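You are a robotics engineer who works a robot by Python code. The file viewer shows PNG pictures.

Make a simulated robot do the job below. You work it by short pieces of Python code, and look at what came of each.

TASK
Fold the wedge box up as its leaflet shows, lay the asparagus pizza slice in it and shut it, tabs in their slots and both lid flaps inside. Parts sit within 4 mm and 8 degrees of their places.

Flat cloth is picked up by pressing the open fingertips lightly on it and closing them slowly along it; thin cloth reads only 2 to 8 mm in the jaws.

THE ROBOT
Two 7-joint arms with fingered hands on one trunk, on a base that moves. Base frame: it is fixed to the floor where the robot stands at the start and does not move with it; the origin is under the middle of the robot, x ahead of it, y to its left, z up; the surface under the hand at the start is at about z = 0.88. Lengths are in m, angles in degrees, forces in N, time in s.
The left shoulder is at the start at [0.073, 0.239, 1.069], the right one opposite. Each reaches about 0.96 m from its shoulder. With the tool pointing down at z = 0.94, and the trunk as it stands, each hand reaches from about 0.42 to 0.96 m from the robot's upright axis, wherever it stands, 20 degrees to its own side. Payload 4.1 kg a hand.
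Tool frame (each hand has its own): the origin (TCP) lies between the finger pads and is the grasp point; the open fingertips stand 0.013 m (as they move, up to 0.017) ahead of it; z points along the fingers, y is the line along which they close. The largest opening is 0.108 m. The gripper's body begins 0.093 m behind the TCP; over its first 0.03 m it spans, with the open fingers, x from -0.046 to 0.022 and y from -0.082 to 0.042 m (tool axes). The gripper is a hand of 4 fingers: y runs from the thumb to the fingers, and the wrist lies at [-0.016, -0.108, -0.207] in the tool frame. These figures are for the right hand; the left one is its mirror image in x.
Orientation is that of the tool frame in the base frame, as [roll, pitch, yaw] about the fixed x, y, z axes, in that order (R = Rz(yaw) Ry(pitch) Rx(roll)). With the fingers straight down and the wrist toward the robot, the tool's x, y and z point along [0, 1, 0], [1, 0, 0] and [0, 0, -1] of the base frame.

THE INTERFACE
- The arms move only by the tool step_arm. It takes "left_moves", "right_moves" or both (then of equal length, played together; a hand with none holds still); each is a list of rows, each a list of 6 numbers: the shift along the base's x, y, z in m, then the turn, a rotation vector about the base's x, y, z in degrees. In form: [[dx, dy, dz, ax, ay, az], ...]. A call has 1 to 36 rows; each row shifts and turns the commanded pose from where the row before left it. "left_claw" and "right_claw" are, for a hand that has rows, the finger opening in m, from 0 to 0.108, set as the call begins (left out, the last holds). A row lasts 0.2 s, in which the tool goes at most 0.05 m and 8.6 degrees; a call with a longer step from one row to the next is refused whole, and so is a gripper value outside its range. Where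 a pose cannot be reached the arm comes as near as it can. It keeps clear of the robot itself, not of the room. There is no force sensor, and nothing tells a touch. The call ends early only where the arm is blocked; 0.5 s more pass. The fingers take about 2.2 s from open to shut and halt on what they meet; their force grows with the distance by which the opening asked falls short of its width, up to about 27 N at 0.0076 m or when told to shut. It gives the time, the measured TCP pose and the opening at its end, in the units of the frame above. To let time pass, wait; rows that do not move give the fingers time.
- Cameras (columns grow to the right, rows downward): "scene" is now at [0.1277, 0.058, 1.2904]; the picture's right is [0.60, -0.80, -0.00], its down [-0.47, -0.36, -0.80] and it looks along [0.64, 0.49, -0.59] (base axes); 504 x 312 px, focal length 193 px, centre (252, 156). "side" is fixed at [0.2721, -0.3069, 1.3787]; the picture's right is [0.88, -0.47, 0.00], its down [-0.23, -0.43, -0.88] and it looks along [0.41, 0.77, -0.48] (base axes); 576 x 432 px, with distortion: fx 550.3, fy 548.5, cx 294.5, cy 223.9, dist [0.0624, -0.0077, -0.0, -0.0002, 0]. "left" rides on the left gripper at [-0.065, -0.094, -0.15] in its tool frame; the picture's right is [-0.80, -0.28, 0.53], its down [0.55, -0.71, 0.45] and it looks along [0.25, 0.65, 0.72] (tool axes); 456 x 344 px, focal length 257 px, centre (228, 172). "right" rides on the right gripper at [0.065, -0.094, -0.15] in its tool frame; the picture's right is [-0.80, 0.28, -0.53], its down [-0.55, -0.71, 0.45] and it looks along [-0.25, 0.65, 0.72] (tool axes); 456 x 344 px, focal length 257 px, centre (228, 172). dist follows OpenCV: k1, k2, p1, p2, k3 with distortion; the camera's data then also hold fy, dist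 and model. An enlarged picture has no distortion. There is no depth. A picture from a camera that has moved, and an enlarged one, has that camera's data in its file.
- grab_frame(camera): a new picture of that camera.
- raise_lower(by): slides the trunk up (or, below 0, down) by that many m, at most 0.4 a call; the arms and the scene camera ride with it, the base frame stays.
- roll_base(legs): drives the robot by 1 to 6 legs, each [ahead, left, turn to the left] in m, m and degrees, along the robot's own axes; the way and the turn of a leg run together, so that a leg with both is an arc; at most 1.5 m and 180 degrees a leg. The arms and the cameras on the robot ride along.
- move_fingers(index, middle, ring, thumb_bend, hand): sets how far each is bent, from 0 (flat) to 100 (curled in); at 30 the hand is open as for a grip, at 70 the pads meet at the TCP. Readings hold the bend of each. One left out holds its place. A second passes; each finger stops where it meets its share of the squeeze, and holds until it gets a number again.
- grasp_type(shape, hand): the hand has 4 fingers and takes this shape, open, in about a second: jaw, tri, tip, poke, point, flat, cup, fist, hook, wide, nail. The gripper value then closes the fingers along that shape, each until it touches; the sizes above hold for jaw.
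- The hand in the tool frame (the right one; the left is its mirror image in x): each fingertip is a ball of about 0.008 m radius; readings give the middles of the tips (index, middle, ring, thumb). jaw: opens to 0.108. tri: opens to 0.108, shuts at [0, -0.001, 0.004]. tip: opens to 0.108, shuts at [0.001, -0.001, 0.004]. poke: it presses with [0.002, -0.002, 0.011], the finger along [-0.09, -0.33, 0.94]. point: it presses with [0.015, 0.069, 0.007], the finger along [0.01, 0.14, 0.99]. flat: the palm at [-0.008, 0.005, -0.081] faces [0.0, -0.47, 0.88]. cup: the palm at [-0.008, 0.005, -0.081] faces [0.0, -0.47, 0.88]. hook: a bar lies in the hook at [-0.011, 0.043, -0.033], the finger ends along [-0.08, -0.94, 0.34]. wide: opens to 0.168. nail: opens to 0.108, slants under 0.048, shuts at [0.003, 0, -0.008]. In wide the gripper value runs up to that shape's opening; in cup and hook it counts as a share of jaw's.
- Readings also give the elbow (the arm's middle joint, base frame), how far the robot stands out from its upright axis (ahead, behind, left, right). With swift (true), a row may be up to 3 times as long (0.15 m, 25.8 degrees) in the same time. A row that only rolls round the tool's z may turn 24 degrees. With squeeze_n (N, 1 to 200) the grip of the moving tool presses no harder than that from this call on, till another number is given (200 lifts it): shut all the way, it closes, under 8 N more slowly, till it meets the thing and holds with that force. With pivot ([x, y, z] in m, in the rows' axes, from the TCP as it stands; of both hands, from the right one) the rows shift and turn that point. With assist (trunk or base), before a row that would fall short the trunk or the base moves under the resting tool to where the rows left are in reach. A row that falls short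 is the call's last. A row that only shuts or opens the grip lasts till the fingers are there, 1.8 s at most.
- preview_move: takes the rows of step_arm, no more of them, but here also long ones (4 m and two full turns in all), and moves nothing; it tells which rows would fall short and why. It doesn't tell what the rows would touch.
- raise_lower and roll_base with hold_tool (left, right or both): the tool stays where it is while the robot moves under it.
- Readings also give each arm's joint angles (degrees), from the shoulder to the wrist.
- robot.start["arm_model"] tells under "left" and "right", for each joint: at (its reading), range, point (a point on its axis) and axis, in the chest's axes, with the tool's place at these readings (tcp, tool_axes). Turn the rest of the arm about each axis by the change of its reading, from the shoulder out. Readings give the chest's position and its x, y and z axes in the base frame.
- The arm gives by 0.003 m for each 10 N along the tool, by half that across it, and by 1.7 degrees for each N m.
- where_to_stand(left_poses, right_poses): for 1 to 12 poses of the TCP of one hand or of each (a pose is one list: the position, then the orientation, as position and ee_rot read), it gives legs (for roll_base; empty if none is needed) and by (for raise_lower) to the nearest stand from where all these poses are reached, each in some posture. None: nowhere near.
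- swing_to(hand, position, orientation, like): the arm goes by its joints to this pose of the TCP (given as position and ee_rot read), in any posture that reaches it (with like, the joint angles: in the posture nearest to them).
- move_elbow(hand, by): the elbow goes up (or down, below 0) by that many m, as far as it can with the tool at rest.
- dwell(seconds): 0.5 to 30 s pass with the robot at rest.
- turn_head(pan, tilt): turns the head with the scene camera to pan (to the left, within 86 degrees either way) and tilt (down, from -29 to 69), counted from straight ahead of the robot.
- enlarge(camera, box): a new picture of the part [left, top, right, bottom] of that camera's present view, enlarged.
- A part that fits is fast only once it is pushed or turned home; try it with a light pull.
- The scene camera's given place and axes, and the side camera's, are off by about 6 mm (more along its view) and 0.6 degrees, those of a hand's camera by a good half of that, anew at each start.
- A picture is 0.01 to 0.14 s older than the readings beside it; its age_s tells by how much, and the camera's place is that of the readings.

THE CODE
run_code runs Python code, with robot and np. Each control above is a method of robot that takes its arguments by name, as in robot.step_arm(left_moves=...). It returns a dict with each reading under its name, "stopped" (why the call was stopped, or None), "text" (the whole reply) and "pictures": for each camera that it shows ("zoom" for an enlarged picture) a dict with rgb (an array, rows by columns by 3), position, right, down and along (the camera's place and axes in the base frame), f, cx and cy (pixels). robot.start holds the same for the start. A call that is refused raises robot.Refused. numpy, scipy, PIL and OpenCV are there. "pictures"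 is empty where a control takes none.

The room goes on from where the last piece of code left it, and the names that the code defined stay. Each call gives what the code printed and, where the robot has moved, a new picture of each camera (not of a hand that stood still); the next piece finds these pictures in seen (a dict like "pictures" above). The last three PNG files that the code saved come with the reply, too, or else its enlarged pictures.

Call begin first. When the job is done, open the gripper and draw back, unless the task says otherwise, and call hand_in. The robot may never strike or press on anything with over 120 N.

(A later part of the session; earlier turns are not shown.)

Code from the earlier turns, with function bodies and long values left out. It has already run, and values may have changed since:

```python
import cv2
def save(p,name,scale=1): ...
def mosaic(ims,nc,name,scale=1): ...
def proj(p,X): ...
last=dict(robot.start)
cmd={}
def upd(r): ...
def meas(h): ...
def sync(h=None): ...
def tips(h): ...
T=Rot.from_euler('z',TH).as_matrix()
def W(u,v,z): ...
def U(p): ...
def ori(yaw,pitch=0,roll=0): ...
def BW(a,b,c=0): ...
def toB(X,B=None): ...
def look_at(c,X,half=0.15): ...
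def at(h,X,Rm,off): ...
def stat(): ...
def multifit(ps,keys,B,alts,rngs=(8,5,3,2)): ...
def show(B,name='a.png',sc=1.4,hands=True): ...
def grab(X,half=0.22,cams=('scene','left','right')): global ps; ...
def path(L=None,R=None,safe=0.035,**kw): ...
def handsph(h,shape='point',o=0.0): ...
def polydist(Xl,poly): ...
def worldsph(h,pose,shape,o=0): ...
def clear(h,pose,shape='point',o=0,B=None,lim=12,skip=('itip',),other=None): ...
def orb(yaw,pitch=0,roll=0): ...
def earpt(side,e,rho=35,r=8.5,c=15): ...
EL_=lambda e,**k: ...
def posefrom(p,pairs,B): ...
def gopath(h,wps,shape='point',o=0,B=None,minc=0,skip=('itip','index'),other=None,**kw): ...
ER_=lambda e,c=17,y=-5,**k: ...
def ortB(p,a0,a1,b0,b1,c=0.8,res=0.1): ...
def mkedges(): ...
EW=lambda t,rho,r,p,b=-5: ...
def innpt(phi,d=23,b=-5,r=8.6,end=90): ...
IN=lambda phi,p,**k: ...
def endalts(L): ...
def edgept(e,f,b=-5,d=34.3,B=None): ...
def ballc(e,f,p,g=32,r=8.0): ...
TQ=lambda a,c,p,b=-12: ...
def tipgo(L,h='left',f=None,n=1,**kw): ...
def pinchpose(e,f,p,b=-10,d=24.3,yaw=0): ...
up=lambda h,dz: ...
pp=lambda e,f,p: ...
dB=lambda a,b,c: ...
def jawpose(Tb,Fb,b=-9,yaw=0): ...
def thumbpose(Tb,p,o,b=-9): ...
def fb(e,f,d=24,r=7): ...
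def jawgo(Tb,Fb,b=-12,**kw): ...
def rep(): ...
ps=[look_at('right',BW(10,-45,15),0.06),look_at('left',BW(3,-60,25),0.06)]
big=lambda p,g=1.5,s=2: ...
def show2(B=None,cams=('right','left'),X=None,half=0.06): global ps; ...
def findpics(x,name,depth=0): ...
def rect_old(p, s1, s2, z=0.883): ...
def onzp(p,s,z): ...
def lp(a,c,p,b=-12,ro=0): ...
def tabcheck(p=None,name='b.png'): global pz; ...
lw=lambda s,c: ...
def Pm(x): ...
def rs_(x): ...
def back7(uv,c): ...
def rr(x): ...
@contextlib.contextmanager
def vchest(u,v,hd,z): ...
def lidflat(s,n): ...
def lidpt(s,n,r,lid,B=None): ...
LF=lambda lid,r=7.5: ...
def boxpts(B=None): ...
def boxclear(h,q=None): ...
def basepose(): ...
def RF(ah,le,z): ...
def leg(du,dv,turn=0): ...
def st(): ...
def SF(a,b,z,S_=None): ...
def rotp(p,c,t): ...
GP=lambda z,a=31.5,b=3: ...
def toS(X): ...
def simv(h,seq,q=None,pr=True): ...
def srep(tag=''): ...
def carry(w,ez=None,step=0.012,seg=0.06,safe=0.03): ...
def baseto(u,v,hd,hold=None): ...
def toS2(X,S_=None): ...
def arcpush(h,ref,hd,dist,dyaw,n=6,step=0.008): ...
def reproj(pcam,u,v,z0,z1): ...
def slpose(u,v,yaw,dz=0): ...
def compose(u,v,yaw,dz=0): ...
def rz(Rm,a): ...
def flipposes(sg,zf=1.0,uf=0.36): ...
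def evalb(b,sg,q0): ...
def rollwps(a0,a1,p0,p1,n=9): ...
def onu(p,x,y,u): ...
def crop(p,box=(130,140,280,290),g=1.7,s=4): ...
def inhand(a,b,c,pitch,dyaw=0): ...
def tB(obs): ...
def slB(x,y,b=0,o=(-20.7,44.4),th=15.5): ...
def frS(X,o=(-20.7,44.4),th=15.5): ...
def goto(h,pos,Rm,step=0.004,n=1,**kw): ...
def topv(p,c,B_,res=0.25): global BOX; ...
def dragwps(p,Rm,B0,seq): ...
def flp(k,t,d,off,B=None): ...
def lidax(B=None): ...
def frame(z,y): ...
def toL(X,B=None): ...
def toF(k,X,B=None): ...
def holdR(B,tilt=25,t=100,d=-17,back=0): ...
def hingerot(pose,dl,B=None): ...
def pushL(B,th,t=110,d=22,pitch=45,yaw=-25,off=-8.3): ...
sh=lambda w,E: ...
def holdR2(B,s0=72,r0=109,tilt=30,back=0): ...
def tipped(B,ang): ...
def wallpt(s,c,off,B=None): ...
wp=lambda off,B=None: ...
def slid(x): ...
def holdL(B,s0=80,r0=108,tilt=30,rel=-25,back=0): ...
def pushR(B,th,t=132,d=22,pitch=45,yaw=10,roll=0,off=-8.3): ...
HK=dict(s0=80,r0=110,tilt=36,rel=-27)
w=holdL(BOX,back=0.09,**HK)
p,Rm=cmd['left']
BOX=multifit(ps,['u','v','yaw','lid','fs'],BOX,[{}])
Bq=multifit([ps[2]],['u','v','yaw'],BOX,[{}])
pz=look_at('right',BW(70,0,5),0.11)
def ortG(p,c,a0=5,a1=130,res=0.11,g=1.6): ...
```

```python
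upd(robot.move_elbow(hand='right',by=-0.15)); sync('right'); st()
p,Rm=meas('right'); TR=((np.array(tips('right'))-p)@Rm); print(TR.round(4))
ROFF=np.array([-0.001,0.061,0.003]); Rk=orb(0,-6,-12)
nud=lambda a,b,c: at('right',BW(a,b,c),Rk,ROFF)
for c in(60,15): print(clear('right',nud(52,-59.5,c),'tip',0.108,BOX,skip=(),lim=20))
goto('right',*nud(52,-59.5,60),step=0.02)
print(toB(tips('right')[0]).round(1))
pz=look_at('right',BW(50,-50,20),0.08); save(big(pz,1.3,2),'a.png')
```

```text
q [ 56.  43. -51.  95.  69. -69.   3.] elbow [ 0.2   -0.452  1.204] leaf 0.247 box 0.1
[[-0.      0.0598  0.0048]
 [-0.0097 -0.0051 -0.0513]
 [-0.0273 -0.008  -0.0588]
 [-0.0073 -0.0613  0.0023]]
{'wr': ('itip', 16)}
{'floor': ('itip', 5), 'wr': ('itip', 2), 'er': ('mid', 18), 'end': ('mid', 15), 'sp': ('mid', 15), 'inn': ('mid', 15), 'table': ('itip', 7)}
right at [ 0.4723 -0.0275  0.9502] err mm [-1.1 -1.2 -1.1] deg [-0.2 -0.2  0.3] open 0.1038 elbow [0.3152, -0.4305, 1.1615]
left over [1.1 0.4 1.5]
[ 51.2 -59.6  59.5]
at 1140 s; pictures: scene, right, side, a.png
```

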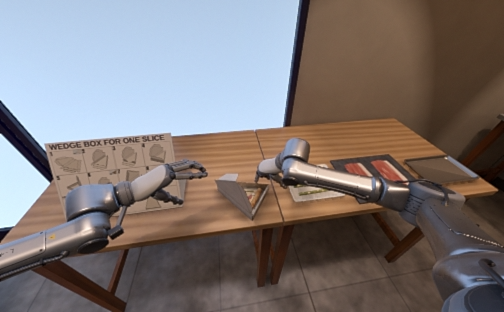

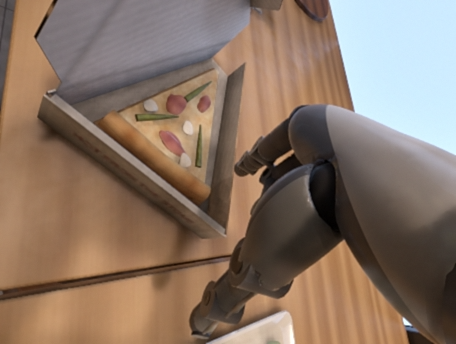

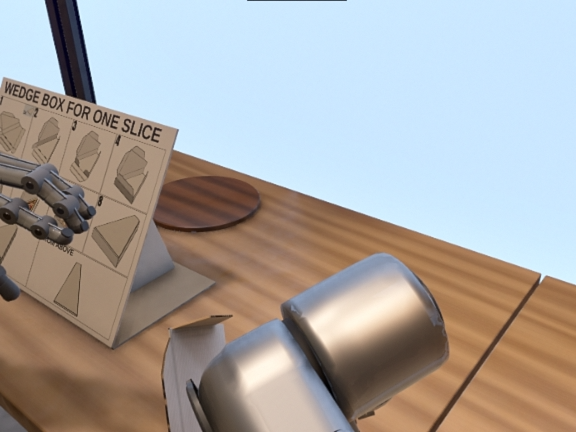

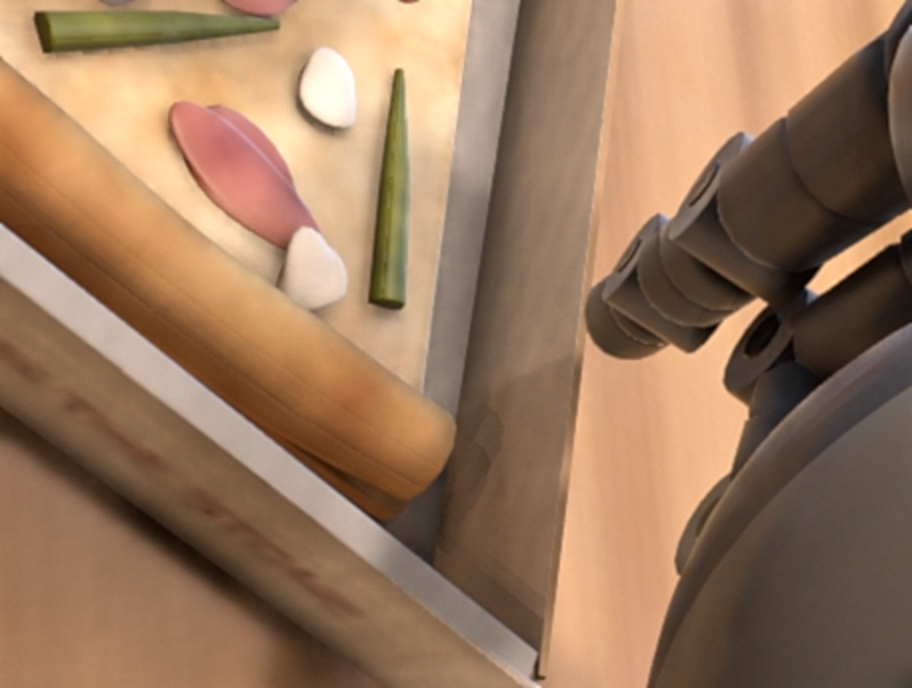

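```python
ER=cmd['right'][0]-nud(52,-59.5,60)[0]-(np.array(tips('right')[0])-BW(52,-59.5,60))*0.7
path(R=[sh(nud(54,-60,25),ER),sh(nud(54,-60,14.5),ER)],step=0.005); print(toB(tips('right')[0]).round(1))
z0=look_at('right',BW(50,-50,15),0.07)
path(R=[sh(nud(54,-54.5,14.5),ER)],step=0.0015); print(toB(tips('right')[0]).round(1))
z1=look_at('right',BW(50,-50,15),0.07)
path(R=[sh(nud(54,-55.5,22),ER),sh(nud(54,-55,70),ER)],step=0.008)
path(R=[(BW(75,-75,140),orb(0,-8))],step=0.03,astep=7)
grab(BW(80,10,40),0.21,cams=('scene','left','right'))
BOX=multifit(ps,['u','v','yaw','lid','fs'],BOX,[{}]); BP=boxpts()
pz=look_at('right',BW(70,0,5),0.11); save(ortG(pz,1.5),'a.png'); mosaic([big(z0,1.3,1.6),big(z1,1.3,1.6)],2,'b.png')
```

```text
right at [ 0.4742 -0.0237  0.9071] err mm [-1.2 -1.  -0.1] deg [-0.2 -0.1  0.3] open 0.1038 elbow [0.3044, -0.4235, 1.1394]
[ 53.3 -58.9  13.8]
right at [ 0.4702 -0.0226  0.9065] err mm [ 0.2 -1.  -0.7] deg [-0.2 -0.1  0.3] open 0.1056 elbow [0.3057, -0.4258, 1.135]
[ 56.3 -54.6  15.1]
right at [ 0.4701 -0.0224  0.964 ] err mm [-0.4 -0.7  1.3] deg [-0.2 -0.1  0.3] open 0.1006 elbow [0.3172, -0.4274, 1.1632]
right at [0.5053 0.0489 1.0231] err mm [-1.7 -3.   0.9] deg [ 0.   0.  -0.1] open 0.1006 elbow [0.3601, -0.3411, 1.2043]
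{'u': 0.3813, 'v': -0.1656, 'yaw': 55.2, 'lid': -4.4, 'fs': 72.0} score 253.59
at 1149 s; pictures: scene, right, side, a.png, b.png
```

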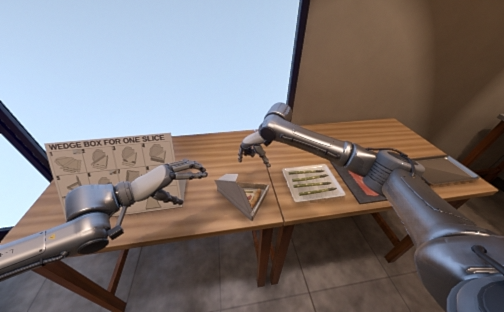

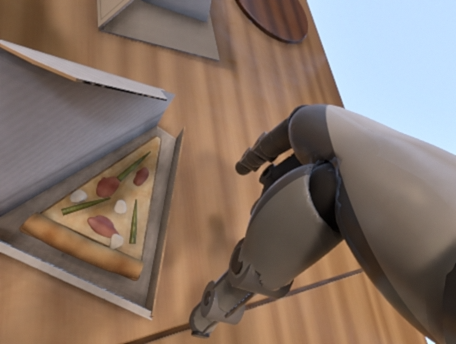

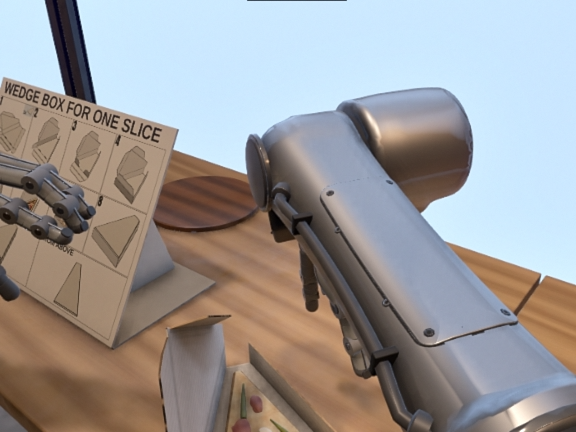

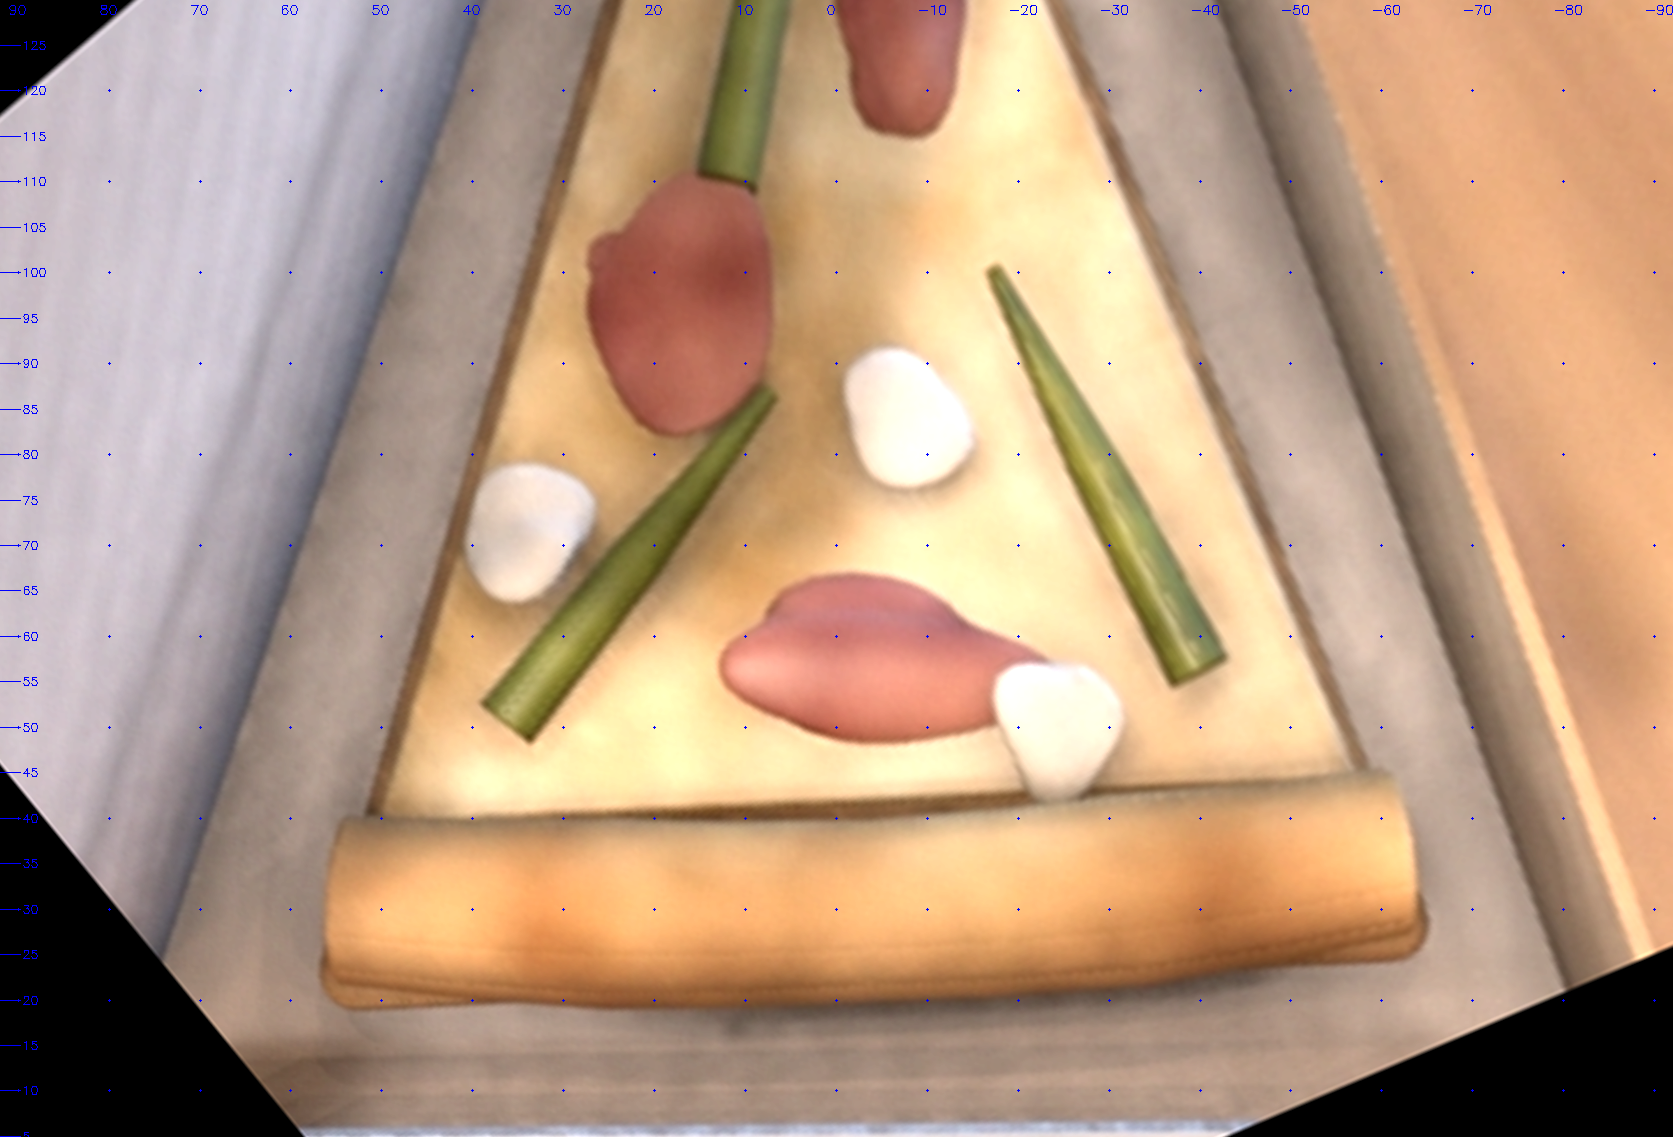

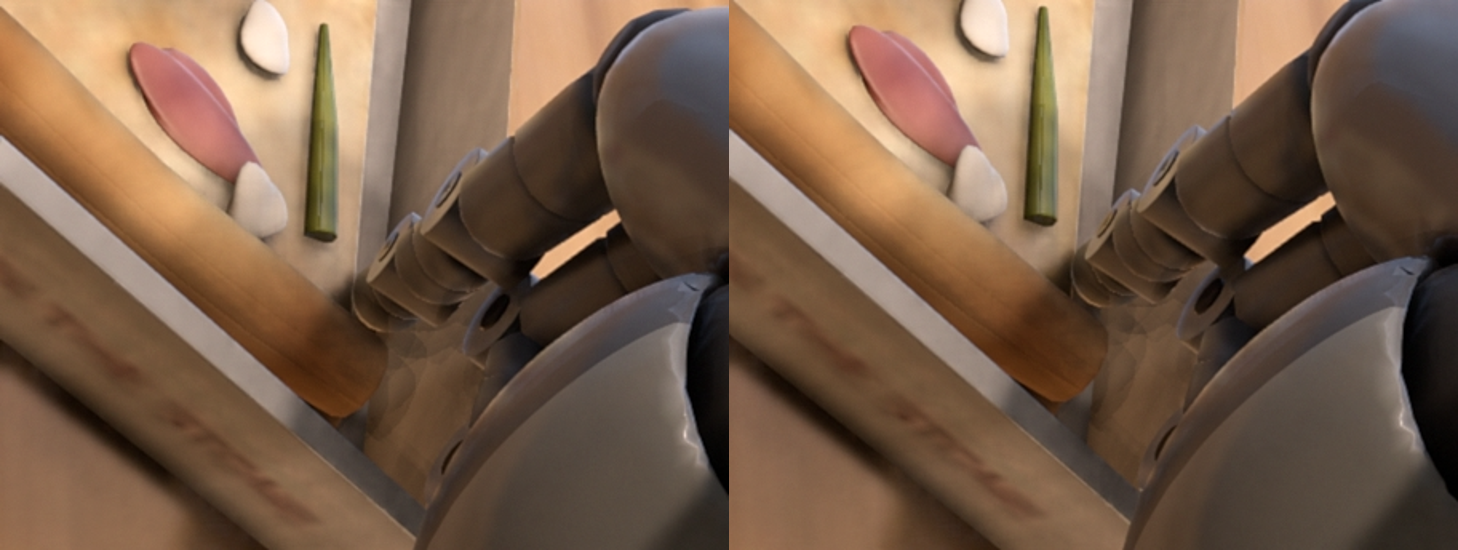

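```python
path(R=[(W(0.36,-0.27,1.08),ori(25,35))],step=0.03,astep=7); st()
path(L=[(W(0.33,0.06,1.13),ori(-80,30))],step=0.025,astep=7); stat()
def handview(h,c='scene',x0=0.0,res=0.00025):
    p,Rm=meas(h); pc=look_at(c,p+Rm@[0,0,-0.04],0.13)
    ys=np.arange(-0.11,0.11,res); zs=np.arange(-0.12,0.03,res); Z,Y=np.meshgrid(zs,ys,indexing='ij')
    X=p+np.stack([np.full_like(Y,x0),Y,Z],-1)@Rm.T; uv=proj(pc,X).astype(np.float32)
    im=cv2.remap(pc['rgb'],uv[...,0]-.5,uv[...,1]-.5,cv2.INTER_CUBIC).copy()
    for y in range(-100,101,20):
        cv2.putText(im,str(y),(int((y/1000+0.11)/res)-10,12),0,0.4,(0,0,255),1)
        for z in range(-100,21,20): cv2.circle(im,(int((y/1000+0.11)/res),int((z/1000+0.12)/res)),2,(0,0,255),-1)
    for z in range(-100,21,20): cv2.putText(im,str(z),(2,int((z/1000+0.12)/res)+4),0,0.4,(0,0,255),1)
    Tt=(np.array(tips(h))-p)@Rm; print((Tt*1000).round(1).tolist())
    for t in Tt: cv2.circle(im,(int((t[1]+0.11)/res),int((t[2]+0.12)/res)),int(0.0075/res),(255,0,0),1)
    return im
ims=[]
upd(robot.grasp_type(shape='tip',hand='left')); sync('left')
upd(robot.step_arm(left_moves=[[0,0,0,0,0,0]],left_claw=0.082)); upd(robot.dwell(seconds=0.5)); ims.append(handview('left'))
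print({k:v for k,v in last.items() if 'bend' in k and 'left' in k})
upd(robot.move_fingers(hand='left',index=48,middle=100,ring=100,thumb_bend=25)); ims.append(handview('left',x0=-0.008))
print({k:v for k,v in last.items() if 'bend' in k and 'left' in k})
mosaic(ims,2,'a.png')
```

```text
right at [ 0.4366 -0.1117  1.0798] err mm [ 0.1 -2.3 -0.2] deg [-0.1 -0.2 -0.2] open 0.1006 elbow [0.1441, -0.5498, 1.0687]
q [  2.  50. -20. 136.  12. -44.  37.] elbow [-0.08  -0.563  1.069] leaf 0.464 box 0.2
left at [0.2828 0.1833 1.1299] err mm [ 1.8  0.1 -0.1] deg [0.2 0.1 0. ] open 0.1054 elbow [-0.0816, 0.4734, 1.4367]
leaf L/R 0.201 0.463 arms 0.326
[[0.4, 48.7, 5.0], [9.9, -4.3, -51.4], [27.4, -8.3, -59.4], [5.9, -48.5, 3.4]]
{'left_bend': [39.0, 93.0, 95.0, 39.0]}
[[-7.6, 41.6, 4.9], [9.5, -5.8, -60.5], [27.1, -10.1, -67.4], [7.5, -63.6, 1.5]]
{'left_bend': [45.0, 99.0, 100.0, 31.0]}
at 1161 s; pictures: scene, right, left, side, a.png
```

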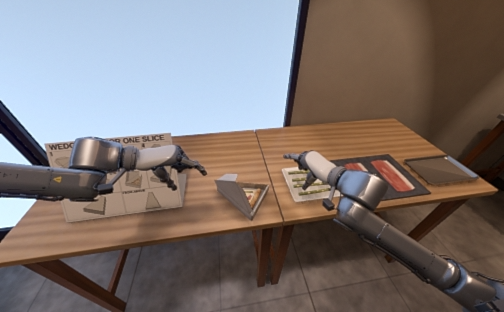

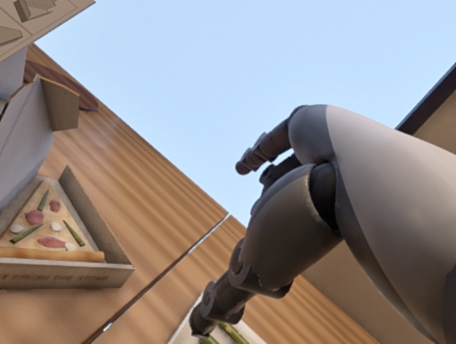

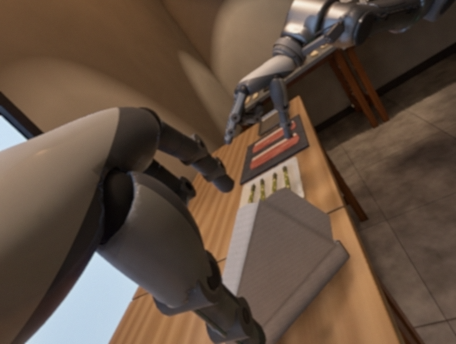

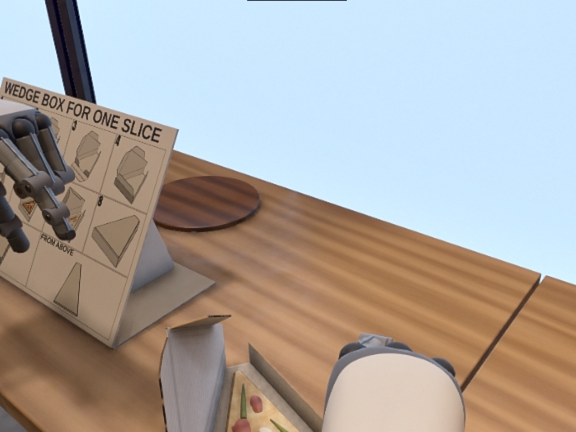

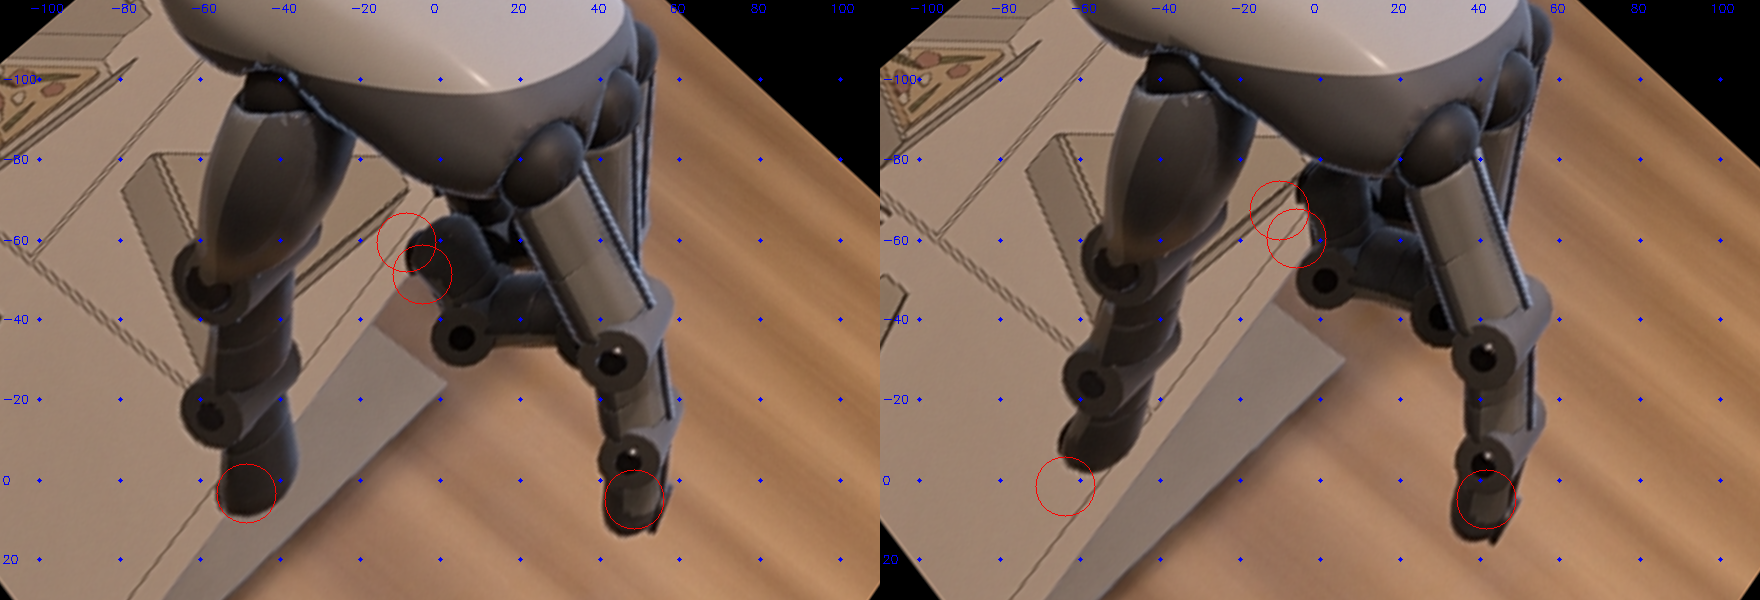

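```python
ims=[]
for kw in(dict(index=56,middle=100,ring=100,thumb_bend=12),dict(index=40,middle=40,ring=100,thumb_bend=30)):
    upd(robot.move_fingers(hand='left',**kw)); upd(robot.dwell(seconds=1.5)); ims.append(handview('left',x0=-0.006))
    print(last['left_bend'])
mosaic(ims,2,'a.png')
```

```text
[[-8.6, 27.7, 4.5], [9.6, -8.0, -61.6], [27.0, -10.4, -68.2], [8.8, -75.6, -3.5]]
[56.0, 100.0, 100.0, 15.0]
[[-8.9, 47.3, 5.1], [11.0, -0.0, -30.7], [27.0, -10.4, -68.2], [7.0, -61.4, 2.4]]
[40.0, 82.0, 100.0, 31.0]
at 1169 s; pictures: scene, left, side, a.png
```

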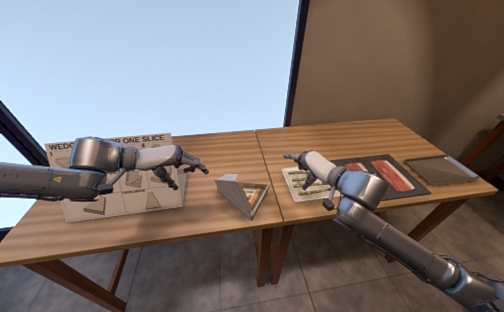

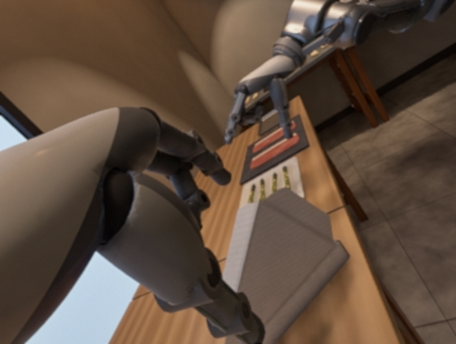

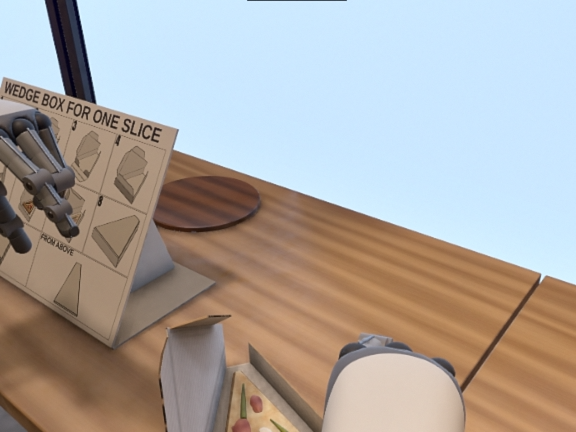

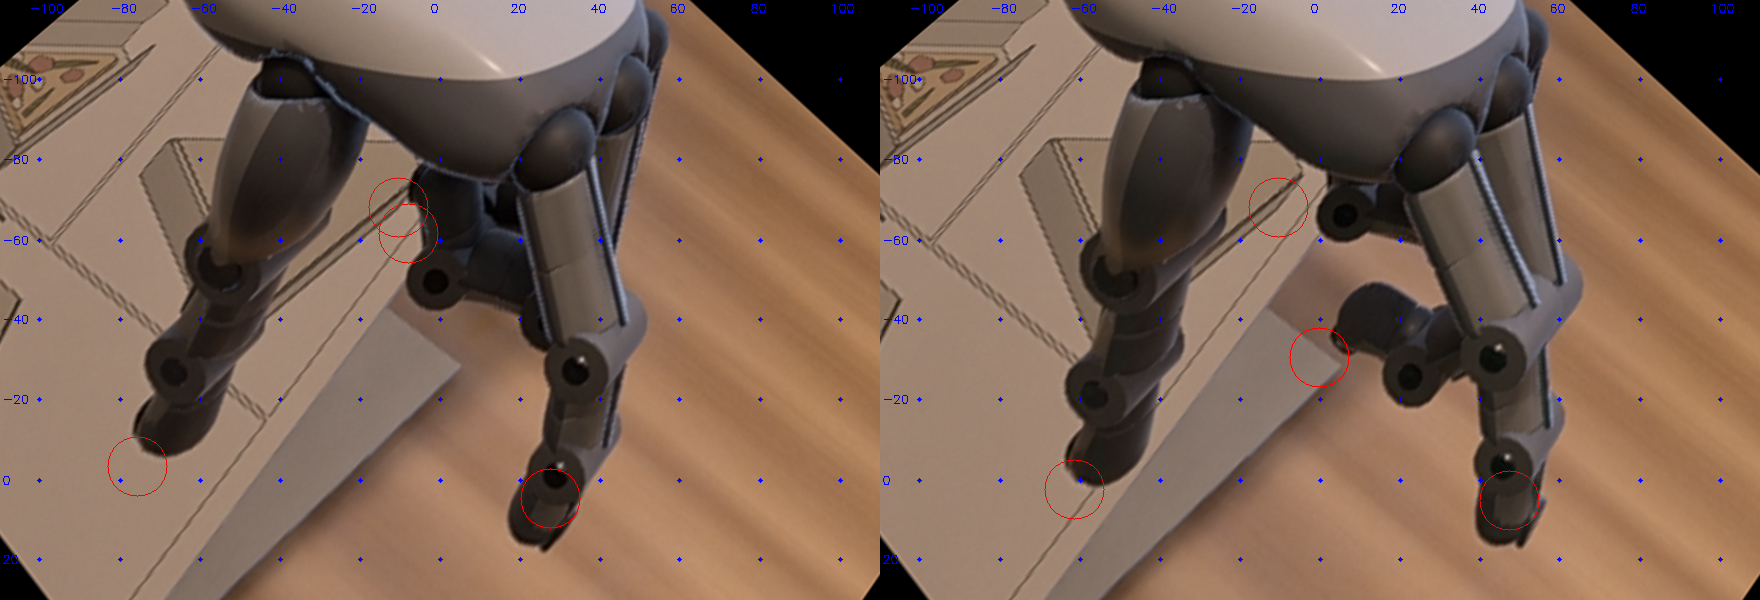

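```python
upd(robot.move_fingers(hand='left',index=56,middle=100,ring=100,thumb_bend=12)); upd(robot.dwell(seconds=1.5))
upd(robot.grasp_type(shape='point',hand='right')); sync('right')
p,Rm=meas('left'); TL=((np.array(tips('left'))-p)@Rm); print(TL.round(4),last['left_bend'])
p,Rm=meas('right'); TR=((np.array(tips('right'))-p)@Rm); print(TR.round(4))
LI=np.array([-0.0086,0.0277,0.0045]); LT=TL[3].copy()
_hs=handsph
def handsph(h,shape='point',o=0.0):
    if shape!='wj': return _hs(h,shape,o)
    n,A=_hs('left','tip',0.05); keep=~np.isin(n,('index','itip','thumb','ttip')); L=[]
    def chain(name,pts):
        for a,b in zip(pts[:-1],pts[1:]):
            for t in np.linspace(0,1,5): L.append((name,np.array(a)*(1-t)+np.array(b)*t))
    chain('index',[(-9,33,-85,9.5),(-9,38,-34,9),(-9,33,-9,8.5)]); chain('itip',[(-9,33,-9,8),(-8.6,27.7,4.5,7.5)])
    chain('thumb',[(0,-33,-110,16),(6,-55,-52,11.5),(8,-67,-25,9.5)]); chain('ttip',[(8,-67,-25,9),(*(LT*1000),8)])
    return np.r_[n[keep],[x for x,_ in L]],np.r_[A[keep],np.array([x for _,x in L])/1000]
def wedge(B,t=97,d=18,ct=24,press=0.0,lean=0,toff=-9.0):
    """index on fs, thumb on the hinge wall at the span the hand has"""
    F=flp('fs',t,d,-8.3,B); D=np.linalg.norm(LI-LT)+press/1000
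    s,r,n=lidax(B); sF=toL(F,B)[0]; P0=wallpt(sF,ct,toff,B); ds=np.sqrt(max(D*D-np.sum((F-P0)**2),0)); Tm=wallpt(sF-ds*1000,ct,toff,B)
    a1=(F-Tm)/np.linalg.norm(F-Tm); h1=(LI-LT)/np.linalg.norm(LI-LT)
    Wf=frame(a1,n*np.cos(np.radians(lean))-s*np.sin(np.radians(lean))); Hf=frame(h1,[0,0,1.]); Rm=Wf@Hf.T
    return (F-a1*press/2000-Rm@LI,Rm),round(ds*1000,1),round(np.linalg.norm(F-P0)*1000,1)
for t in(92,100):
  for phi in(50,44,30,20):
    B=dict(BOX,lid=90-phi,fs=98,fe=98); w,ds,pp=wedge(B,t=t,press=3)
    print(t,phi,ds,pp,U(w[0]).round(3),(w[1][:,2]@T).round(2),(w[1][:,1]@T).round(2),clear('left',w,'wj',0,B,skip=('itip','ttip'),lim=12))
```

```text
[[-0.009   0.0271  0.005 ]
 [ 0.0104 -0.0119 -0.0534]
 [ 0.027  -0.0104 -0.0682]
 [ 0.0094 -0.0732 -0.0024]] [56.0, 95.0, 100.0, 14.0]
[[ 0.0152  0.0692 -0.0012]
 [-0.011  -0.0085 -0.0555]
 [-0.027  -0.0114 -0.061 ]
 [ 0.0117  0.035  -0.0267]]
92 50 9.6 105.3 [ 0.464 -0.061  0.957] [ 0.4  -0.57 -0.71] [ 0.62 -0.4   0.67] {'wl': ('thumb', 11), 'lid': ('index', 3), 'fs': ('index', 2)}
92 44 13.7 104.8 [ 0.465 -0.064  0.951] [ 0.36 -0.52 -0.77] [ 0.68 -0.42  0.6 ] {'wl': ('thumb', 9), 'lid': ('index', 2), 'fs': ('index', 2)}
92 30 22.7 103.3 [ 0.467 -0.072  0.937] [ 0.26 -0.38 -0.89] [ 0.79 -0.44  0.42] {'wl': ('thumb', 6), 'lid': ('index', 2), 'fs': ('index', 1)}
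92 20 28.9 101.7 [ 0.467 -0.075  0.926] [ 0.18 -0.26 -0.95] [ 0.86 -0.43  0.28] {'wl': ('thumb', 4), 'lid': ('index', 2), 'fs': ('index', 1)}
100 50 0.0 110.1 [ 0.463 -0.065  0.96 ] [ 0.41 -0.57 -0.71] [ 0.55 -0.46  0.69] {'wl': ('thumb', 10), 'lid': ('index', 2), 'fs': ('index', 1)}
100 44 0.0 109.7 [ 0.466 -0.069  0.955] [ 0.38 -0.52 -0.77] [ 0.59 -0.51  0.63] {'wl': ('thumb', 8), 'lid': ('index', 2), 'fs': ('index', 1)}
100 30 0.0 108.1 [ 0.47  -0.075  0.94 ] [ 0.27 -0.37 -0.89] [ 0.65 -0.6   0.45] {'wl': ('thumb', 5), 'lid': ('index', 2), 'fs': ('index', 1)}
100 20 0.0 106.6 [ 0.472 -0.077  0.928] [ 0.19 -0.26 -0.95] [ 0.69 -0.65  0.31] {'wl': ('thumb', 4), 'lid': ('index', 1), 'fs': ('index', 1)}
at 1176 s; pictures: scene, right, left, side
```

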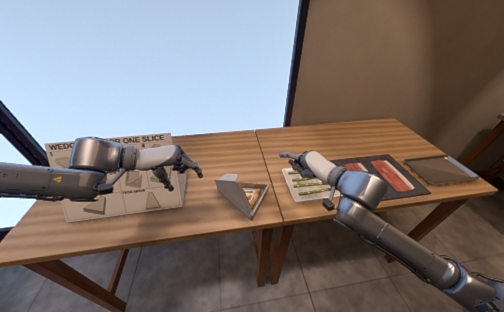

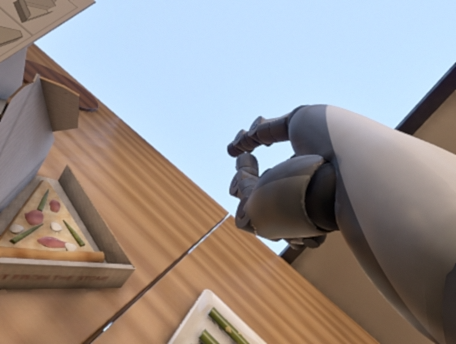

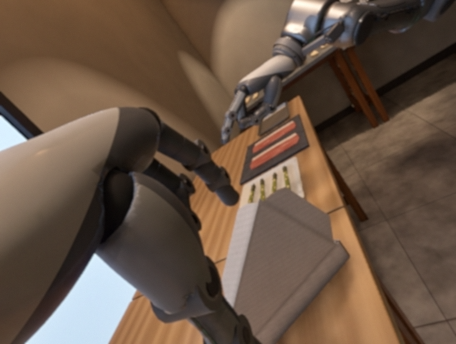

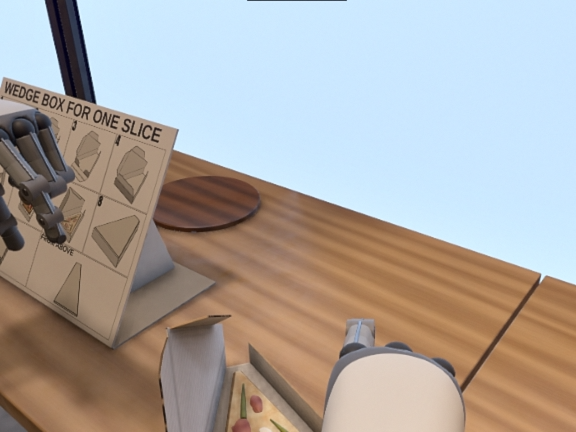

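```python
ROFF=np.array([0.015,0.069,-0.001])
def pushR(B,th,t=57,d=21,pitch=38,yaw=12,roll=0,off=-8.3): return at('right',flp('fe',t,d,off,dict(B,fe=th)),ori(yaw,pitch,roll),ROFF)
WK=dict(t=85,d=18,lean=14,press=3)
ctf=lambda phi: np.interp(phi,[20,50],[20,29])
for phi in(50,44,37,30,20):
    B=dict(BOX,lid=90-phi,fs=98,fe=98); w,ds,pp=wedge(B,ct=ctf(phi),**WK)
    print(phi,ds,pp,U(w[0]).round(3),(w[1][:,2]@T).round(2),(w[1][:,1]@T).round(2),clear('left',w,'wj',0,B,skip=('itip','ttip'),lim=12))
    if phi in(44,30):
        for th in((0,50,102) if phi==44 else (102,)):
            print('    R',th,clear('right',pushR(B,th),'point',0,dict(B,fe=th),skip=('itip',),lim=15,other=('left',w,'wj',0)))
B=dict(BOX,lid=46,fs=98,fe=0); w44=wedge(B,ct=ctf(44),**WK)[0]
def tipL(B,Rm,th=90,off=-8.3,t=85,d=18): return at('left',flp('fs',t,d,off,dict(B,fs=th)),Rm,LI)
for l in(-4,15,30): print(l,clear('left',tipL(dict(BOX,lid=l),w44[1]),'wj',0,dict(BOX,lid=l,fs=90),skip=('itip',),lim=20))
print(last['left_joint angles'])
simv('left',[(None,(tipL(BOX,w44[1],72,-50)[0],w44[1]),1.12),(None,tipL(BOX,w44[1]),None),(None,w44,None),(None,wedge(dict(B,lid=70),ct=20,**WK)[0],None)])
simv('right',[(None,pushR(B,0,off=-50),None),(None,pushR(B,0),None),(None,pushR(B,100),None),(None,pushR(dict(B,lid=60),100),None)])
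```

```text
50 39.9 97.9 [ 0.46  -0.061  0.954] [ 0.22 -0.74 -0.64] [ 0.83 -0.21  0.52] {'lid': ('index', 4), 'fs': ('index', 3)}
44 37.6 98.8 [ 0.463 -0.063  0.949] [ 0.19 -0.69 -0.7 ] [ 0.84 -0.26  0.48] {'wl': ('thumb', 11), 'lid': ('index', 4), 'fs': ('index', 3)}
    R 0 {'fe': ('index', 11)}
    R 50 {}
    R 102 {'lid': ('index', 10), 'fe': ('index', 9)}
37 36.2 99.3 [ 0.465 -0.066  0.942] [ 0.16 -0.62 -0.77] [ 0.85 -0.31  0.42] {'wl': ('thumb', 9), 'lid': ('index', 4), 'fs': ('index', 3)}
30 36.1 99.4 [ 0.467 -0.068  0.934] [ 0.12 -0.56 -0.82] [ 0.87 -0.33  0.36] {'wl': ('thumb', 6), 'lid': ('index', 3), 'fs': ('index', 2)}
    R 102 {'lid': ('index', 9), 'fe': ('index', 8), 'end': ('index', 13), 'sp': ('index', 13)}
20 38.5 98.5 [ 0.468 -0.07   0.923] [ 0.08 -0.46 -0.88] [ 0.9  -0.34  0.26] {'wl': ('thumb', 3), 'lid': ('index', 2), 'fs': ('index', 2)}
-4 {'lid': ('index', 17), 'fs': ('index', 13)}
15 {'lid': ('index', 13), 'fs': ('index', 11)}
30 {'wl': ('ttip', 17), 'lid': ('index', 10), 'fs': ('index', 9)}
[95.0, 68.3, -120.2, 118.8, 40.5, 22.9, 37.2]
[-0.22 -0.05  2.9   1.33] [0.44 0.02 1.03] [ 32.  40. -48. 106.  33. -21.  51.] err 0.0 leaf 0.064 box 0.107 elb [0.05 0.41 1.09] -> [ 36.  45. -58. 104.  18. -14.  71.] box 0.107
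[-0.22 -0.05  2.9   1.33] [ 0.43 -0.01  0.99] [ 33.  38. -57. 101.  13. -15.  70.] err 0.0 leaf 0.071 box 0.061 elb [0.06 0.4  1.08] 
[-0.22 -0.05  2.9   1.33] [ 0.46 -0.06  0.95] [ 35.  28. -58.  87.  12. -12.  67.] err 0.0 leaf 0.065 box 0.001 elb [0.08 0.34 1.06] 
[-0.22 -0.05  2.9   1.33] [ 0.47 -0.07  0.92] [ 46.  29. -68.  88.  21. -30.  67.] err 0.0 leaf 0.075 box -0.014 elb [0.14 0.33 1.1 ] 
[-0.22 -0.05  2.9   1.33] [ 0.27 -0.14  0.95] [-18.  11. -35. 125. -37. -37.  37.] err 0.0 leaf 0.358 box 0.071 elb [-0.23 -0.34  0.96] 
[-0.22 -0.05  2.9   1.33] [ 0.29 -0.17  0.92] [-17.  12. -31. 120. -36. -31.  39.] err 0.0 leaf 0.359 box 0.065 elb [-0.22 -0.35  0.96] 
[-0.22 -0.05  2.9   1.33] [ 0.31 -0.17  0.9 ] [-15.  11. -28. 114. -35. -26.  40.] err 0.0 leaf 0.349 box 0.051 elb [-0.21 -0.34  0.95] 
[-0.22 -0.05  2.9   1.33] [ 0.31 -0.18  0.88] [-16.  10. -27. 111. -36. -23.  40.] err 0.0 leaf 0.348 box 0.052 elb [-0.21 -0.34  0.95]
at 1176 s; pictures: none, as the robot has not moved
```

```python
upd(robot.move_elbow(hand='left',by=-0.25)); sync('left'); print(last['left_joint angles'],U(np.array(last['left_elbow'])).round(2)); stat()
RA=w44[1]; w=tipL(BOX,RA,72,-55)
simv('left',[(None,(w[0]+T@[-0.03,0,0.04],RA),None),(None,w,None)])
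path(L=[(w[0]+T@[-0.03,0,0.04],RA),w],step=0.02,astep=6); print(last['left_joint angles'],U(np.array(last['left_elbow'])).round(2),last['left_bend']); stat()
goto('left',*tipL(BOX,RA,72,-18),step=0.01)
p,Rm=meas('left'); print(((np.array(tips('left'))-p)@Rm).round(4))
grab(BW(90,50,90),0.2,cams=('scene','left','right','side'))
BOX=multifit(ps,['u','v','yaw','lid','fs'],BOX,[{}]); BP=boxpts(); print(toF('fs',tips('left')[0]).round(1)); show(BOX,sc=1.2,hands=True)
```

```text
[42.1, 54.4, -41.3, 100.0, -60.8, 48.3, 122.4] [0.07 0.48 1.18]
leaf L/R 0.201 0.463 arms 0.327
[-0.22 -0.05  2.9   1.33] [0.41 0.02 1.07] [ 55.  57. -78. 100. -60.  -8. 167.] err 0.0 leaf 0.102 box 0.134 elb [0.11 0.47 1.24] 
[-0.22 -0.05  2.9   1.33] [0.44 0.02 1.03] [ 43.  48. -63.  90. -62.   3. 158.] err 0.0 leaf 0.062 box 0.112 elb [0.09 0.44 1.16] 
left at [0.3958 0.1939 1.0268] err mm [-1.8  2.  -2. ] deg [-0.1  0.1 -0.1] open 0.0864 elbow [-0.0916, 0.4439, 1.1549]
[43.4, 48.5, -61.9, 89.8, -64.9, 3.4, 160.2] [0.09 0.44 1.15] [56.0, 100.0, 100.0, 14.0]
leaf L/R 0.066 0.463 arms 0.344
left at [0.3967 0.1654 1.0017] err mm [-1.4 -0.9 -0.4] deg [-0.1  0.1 -0.1] open 0.0864 elbow [-0.0826, 0.4292, 1.1436]
left over [-0.5  1.9 -0.6]
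[[-0.009   0.0271  0.005 ]
 [ 0.0103 -0.0089 -0.0625]
 [ 0.027  -0.0104 -0.0682]
 [ 0.0094 -0.0732 -0.0024]]
{'u': 0.3818, 'v': -0.1672, 'yaw': 55.6, 'lid': -4.3, 'fs': 71.7} score 301.42
[ 83.2  16.  -18.9]
at 1183 s; pictures: scene, left, side, a.png
```

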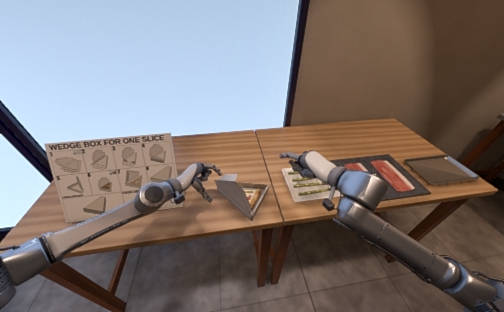

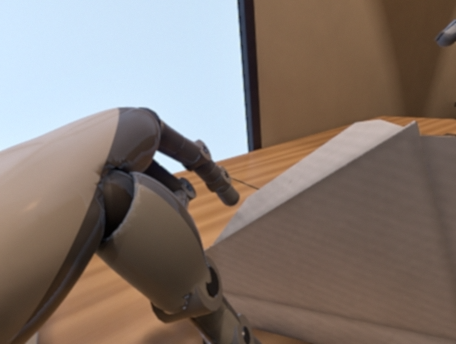

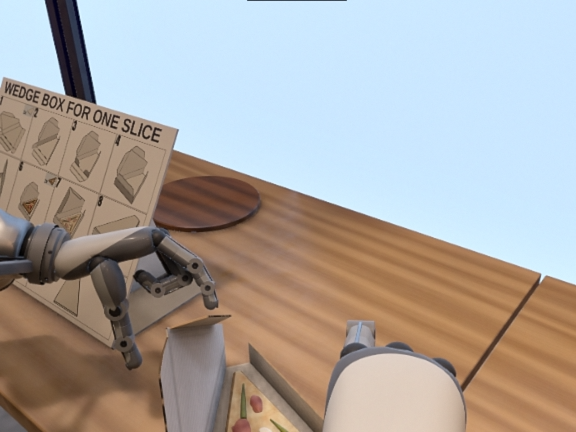

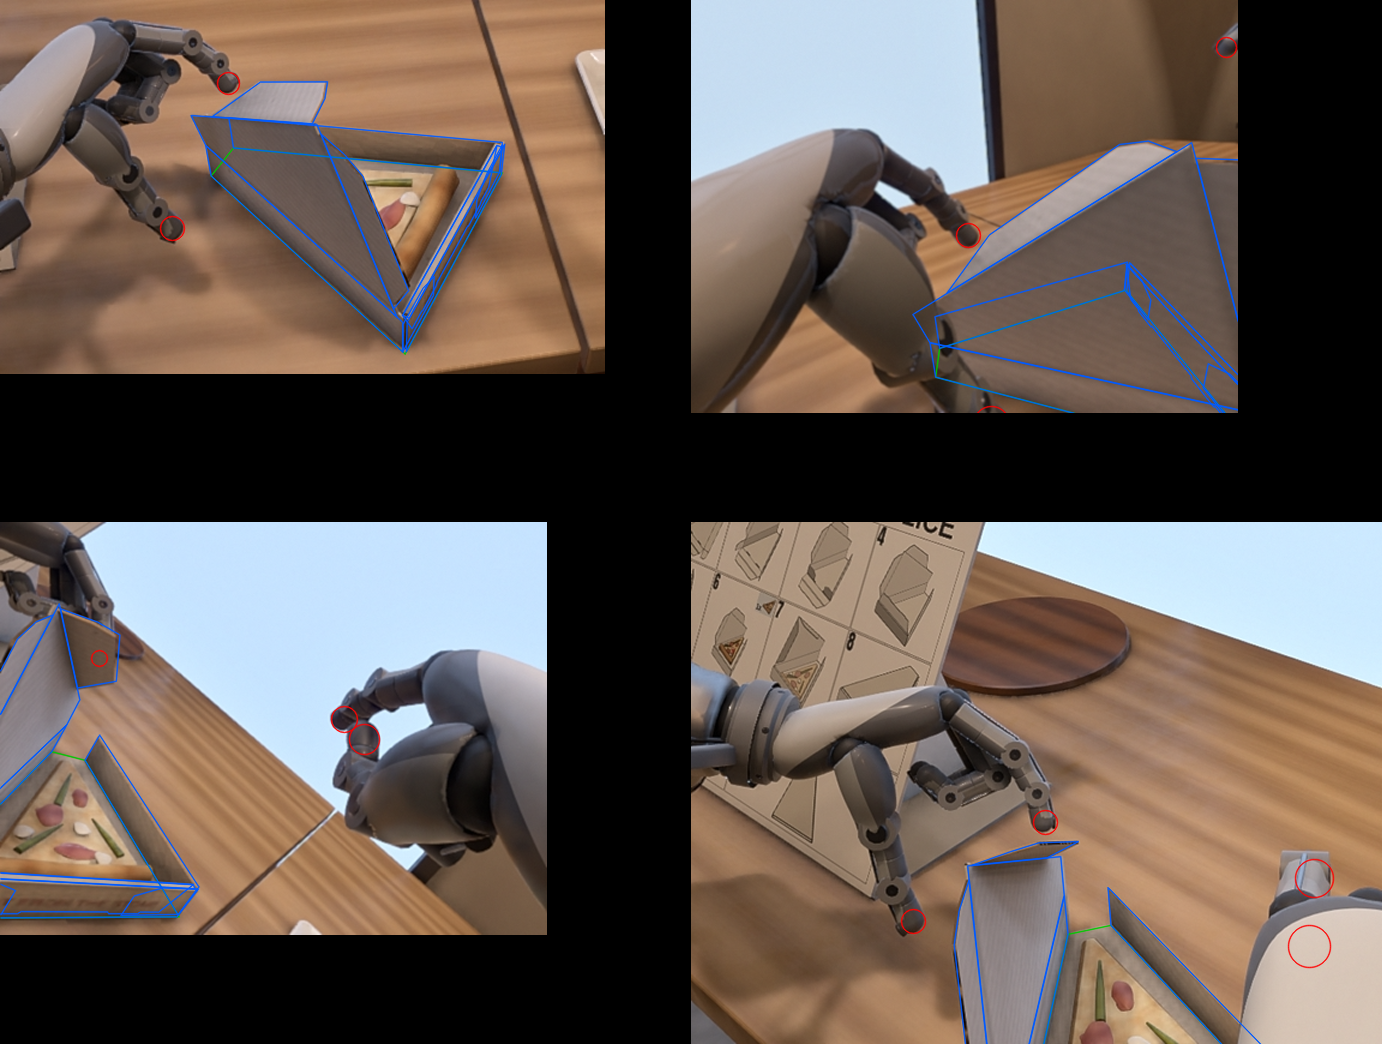

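```python
import inspect
X=lidpt(60,70,0,BOX['lid'],BOX)
ps=grab(X)
show(BOX,sc=1.2)
stat()
```

```text
leaf L/R 0.075 0.463 arms 0.325
at 1183 s; pictures: a.png
```

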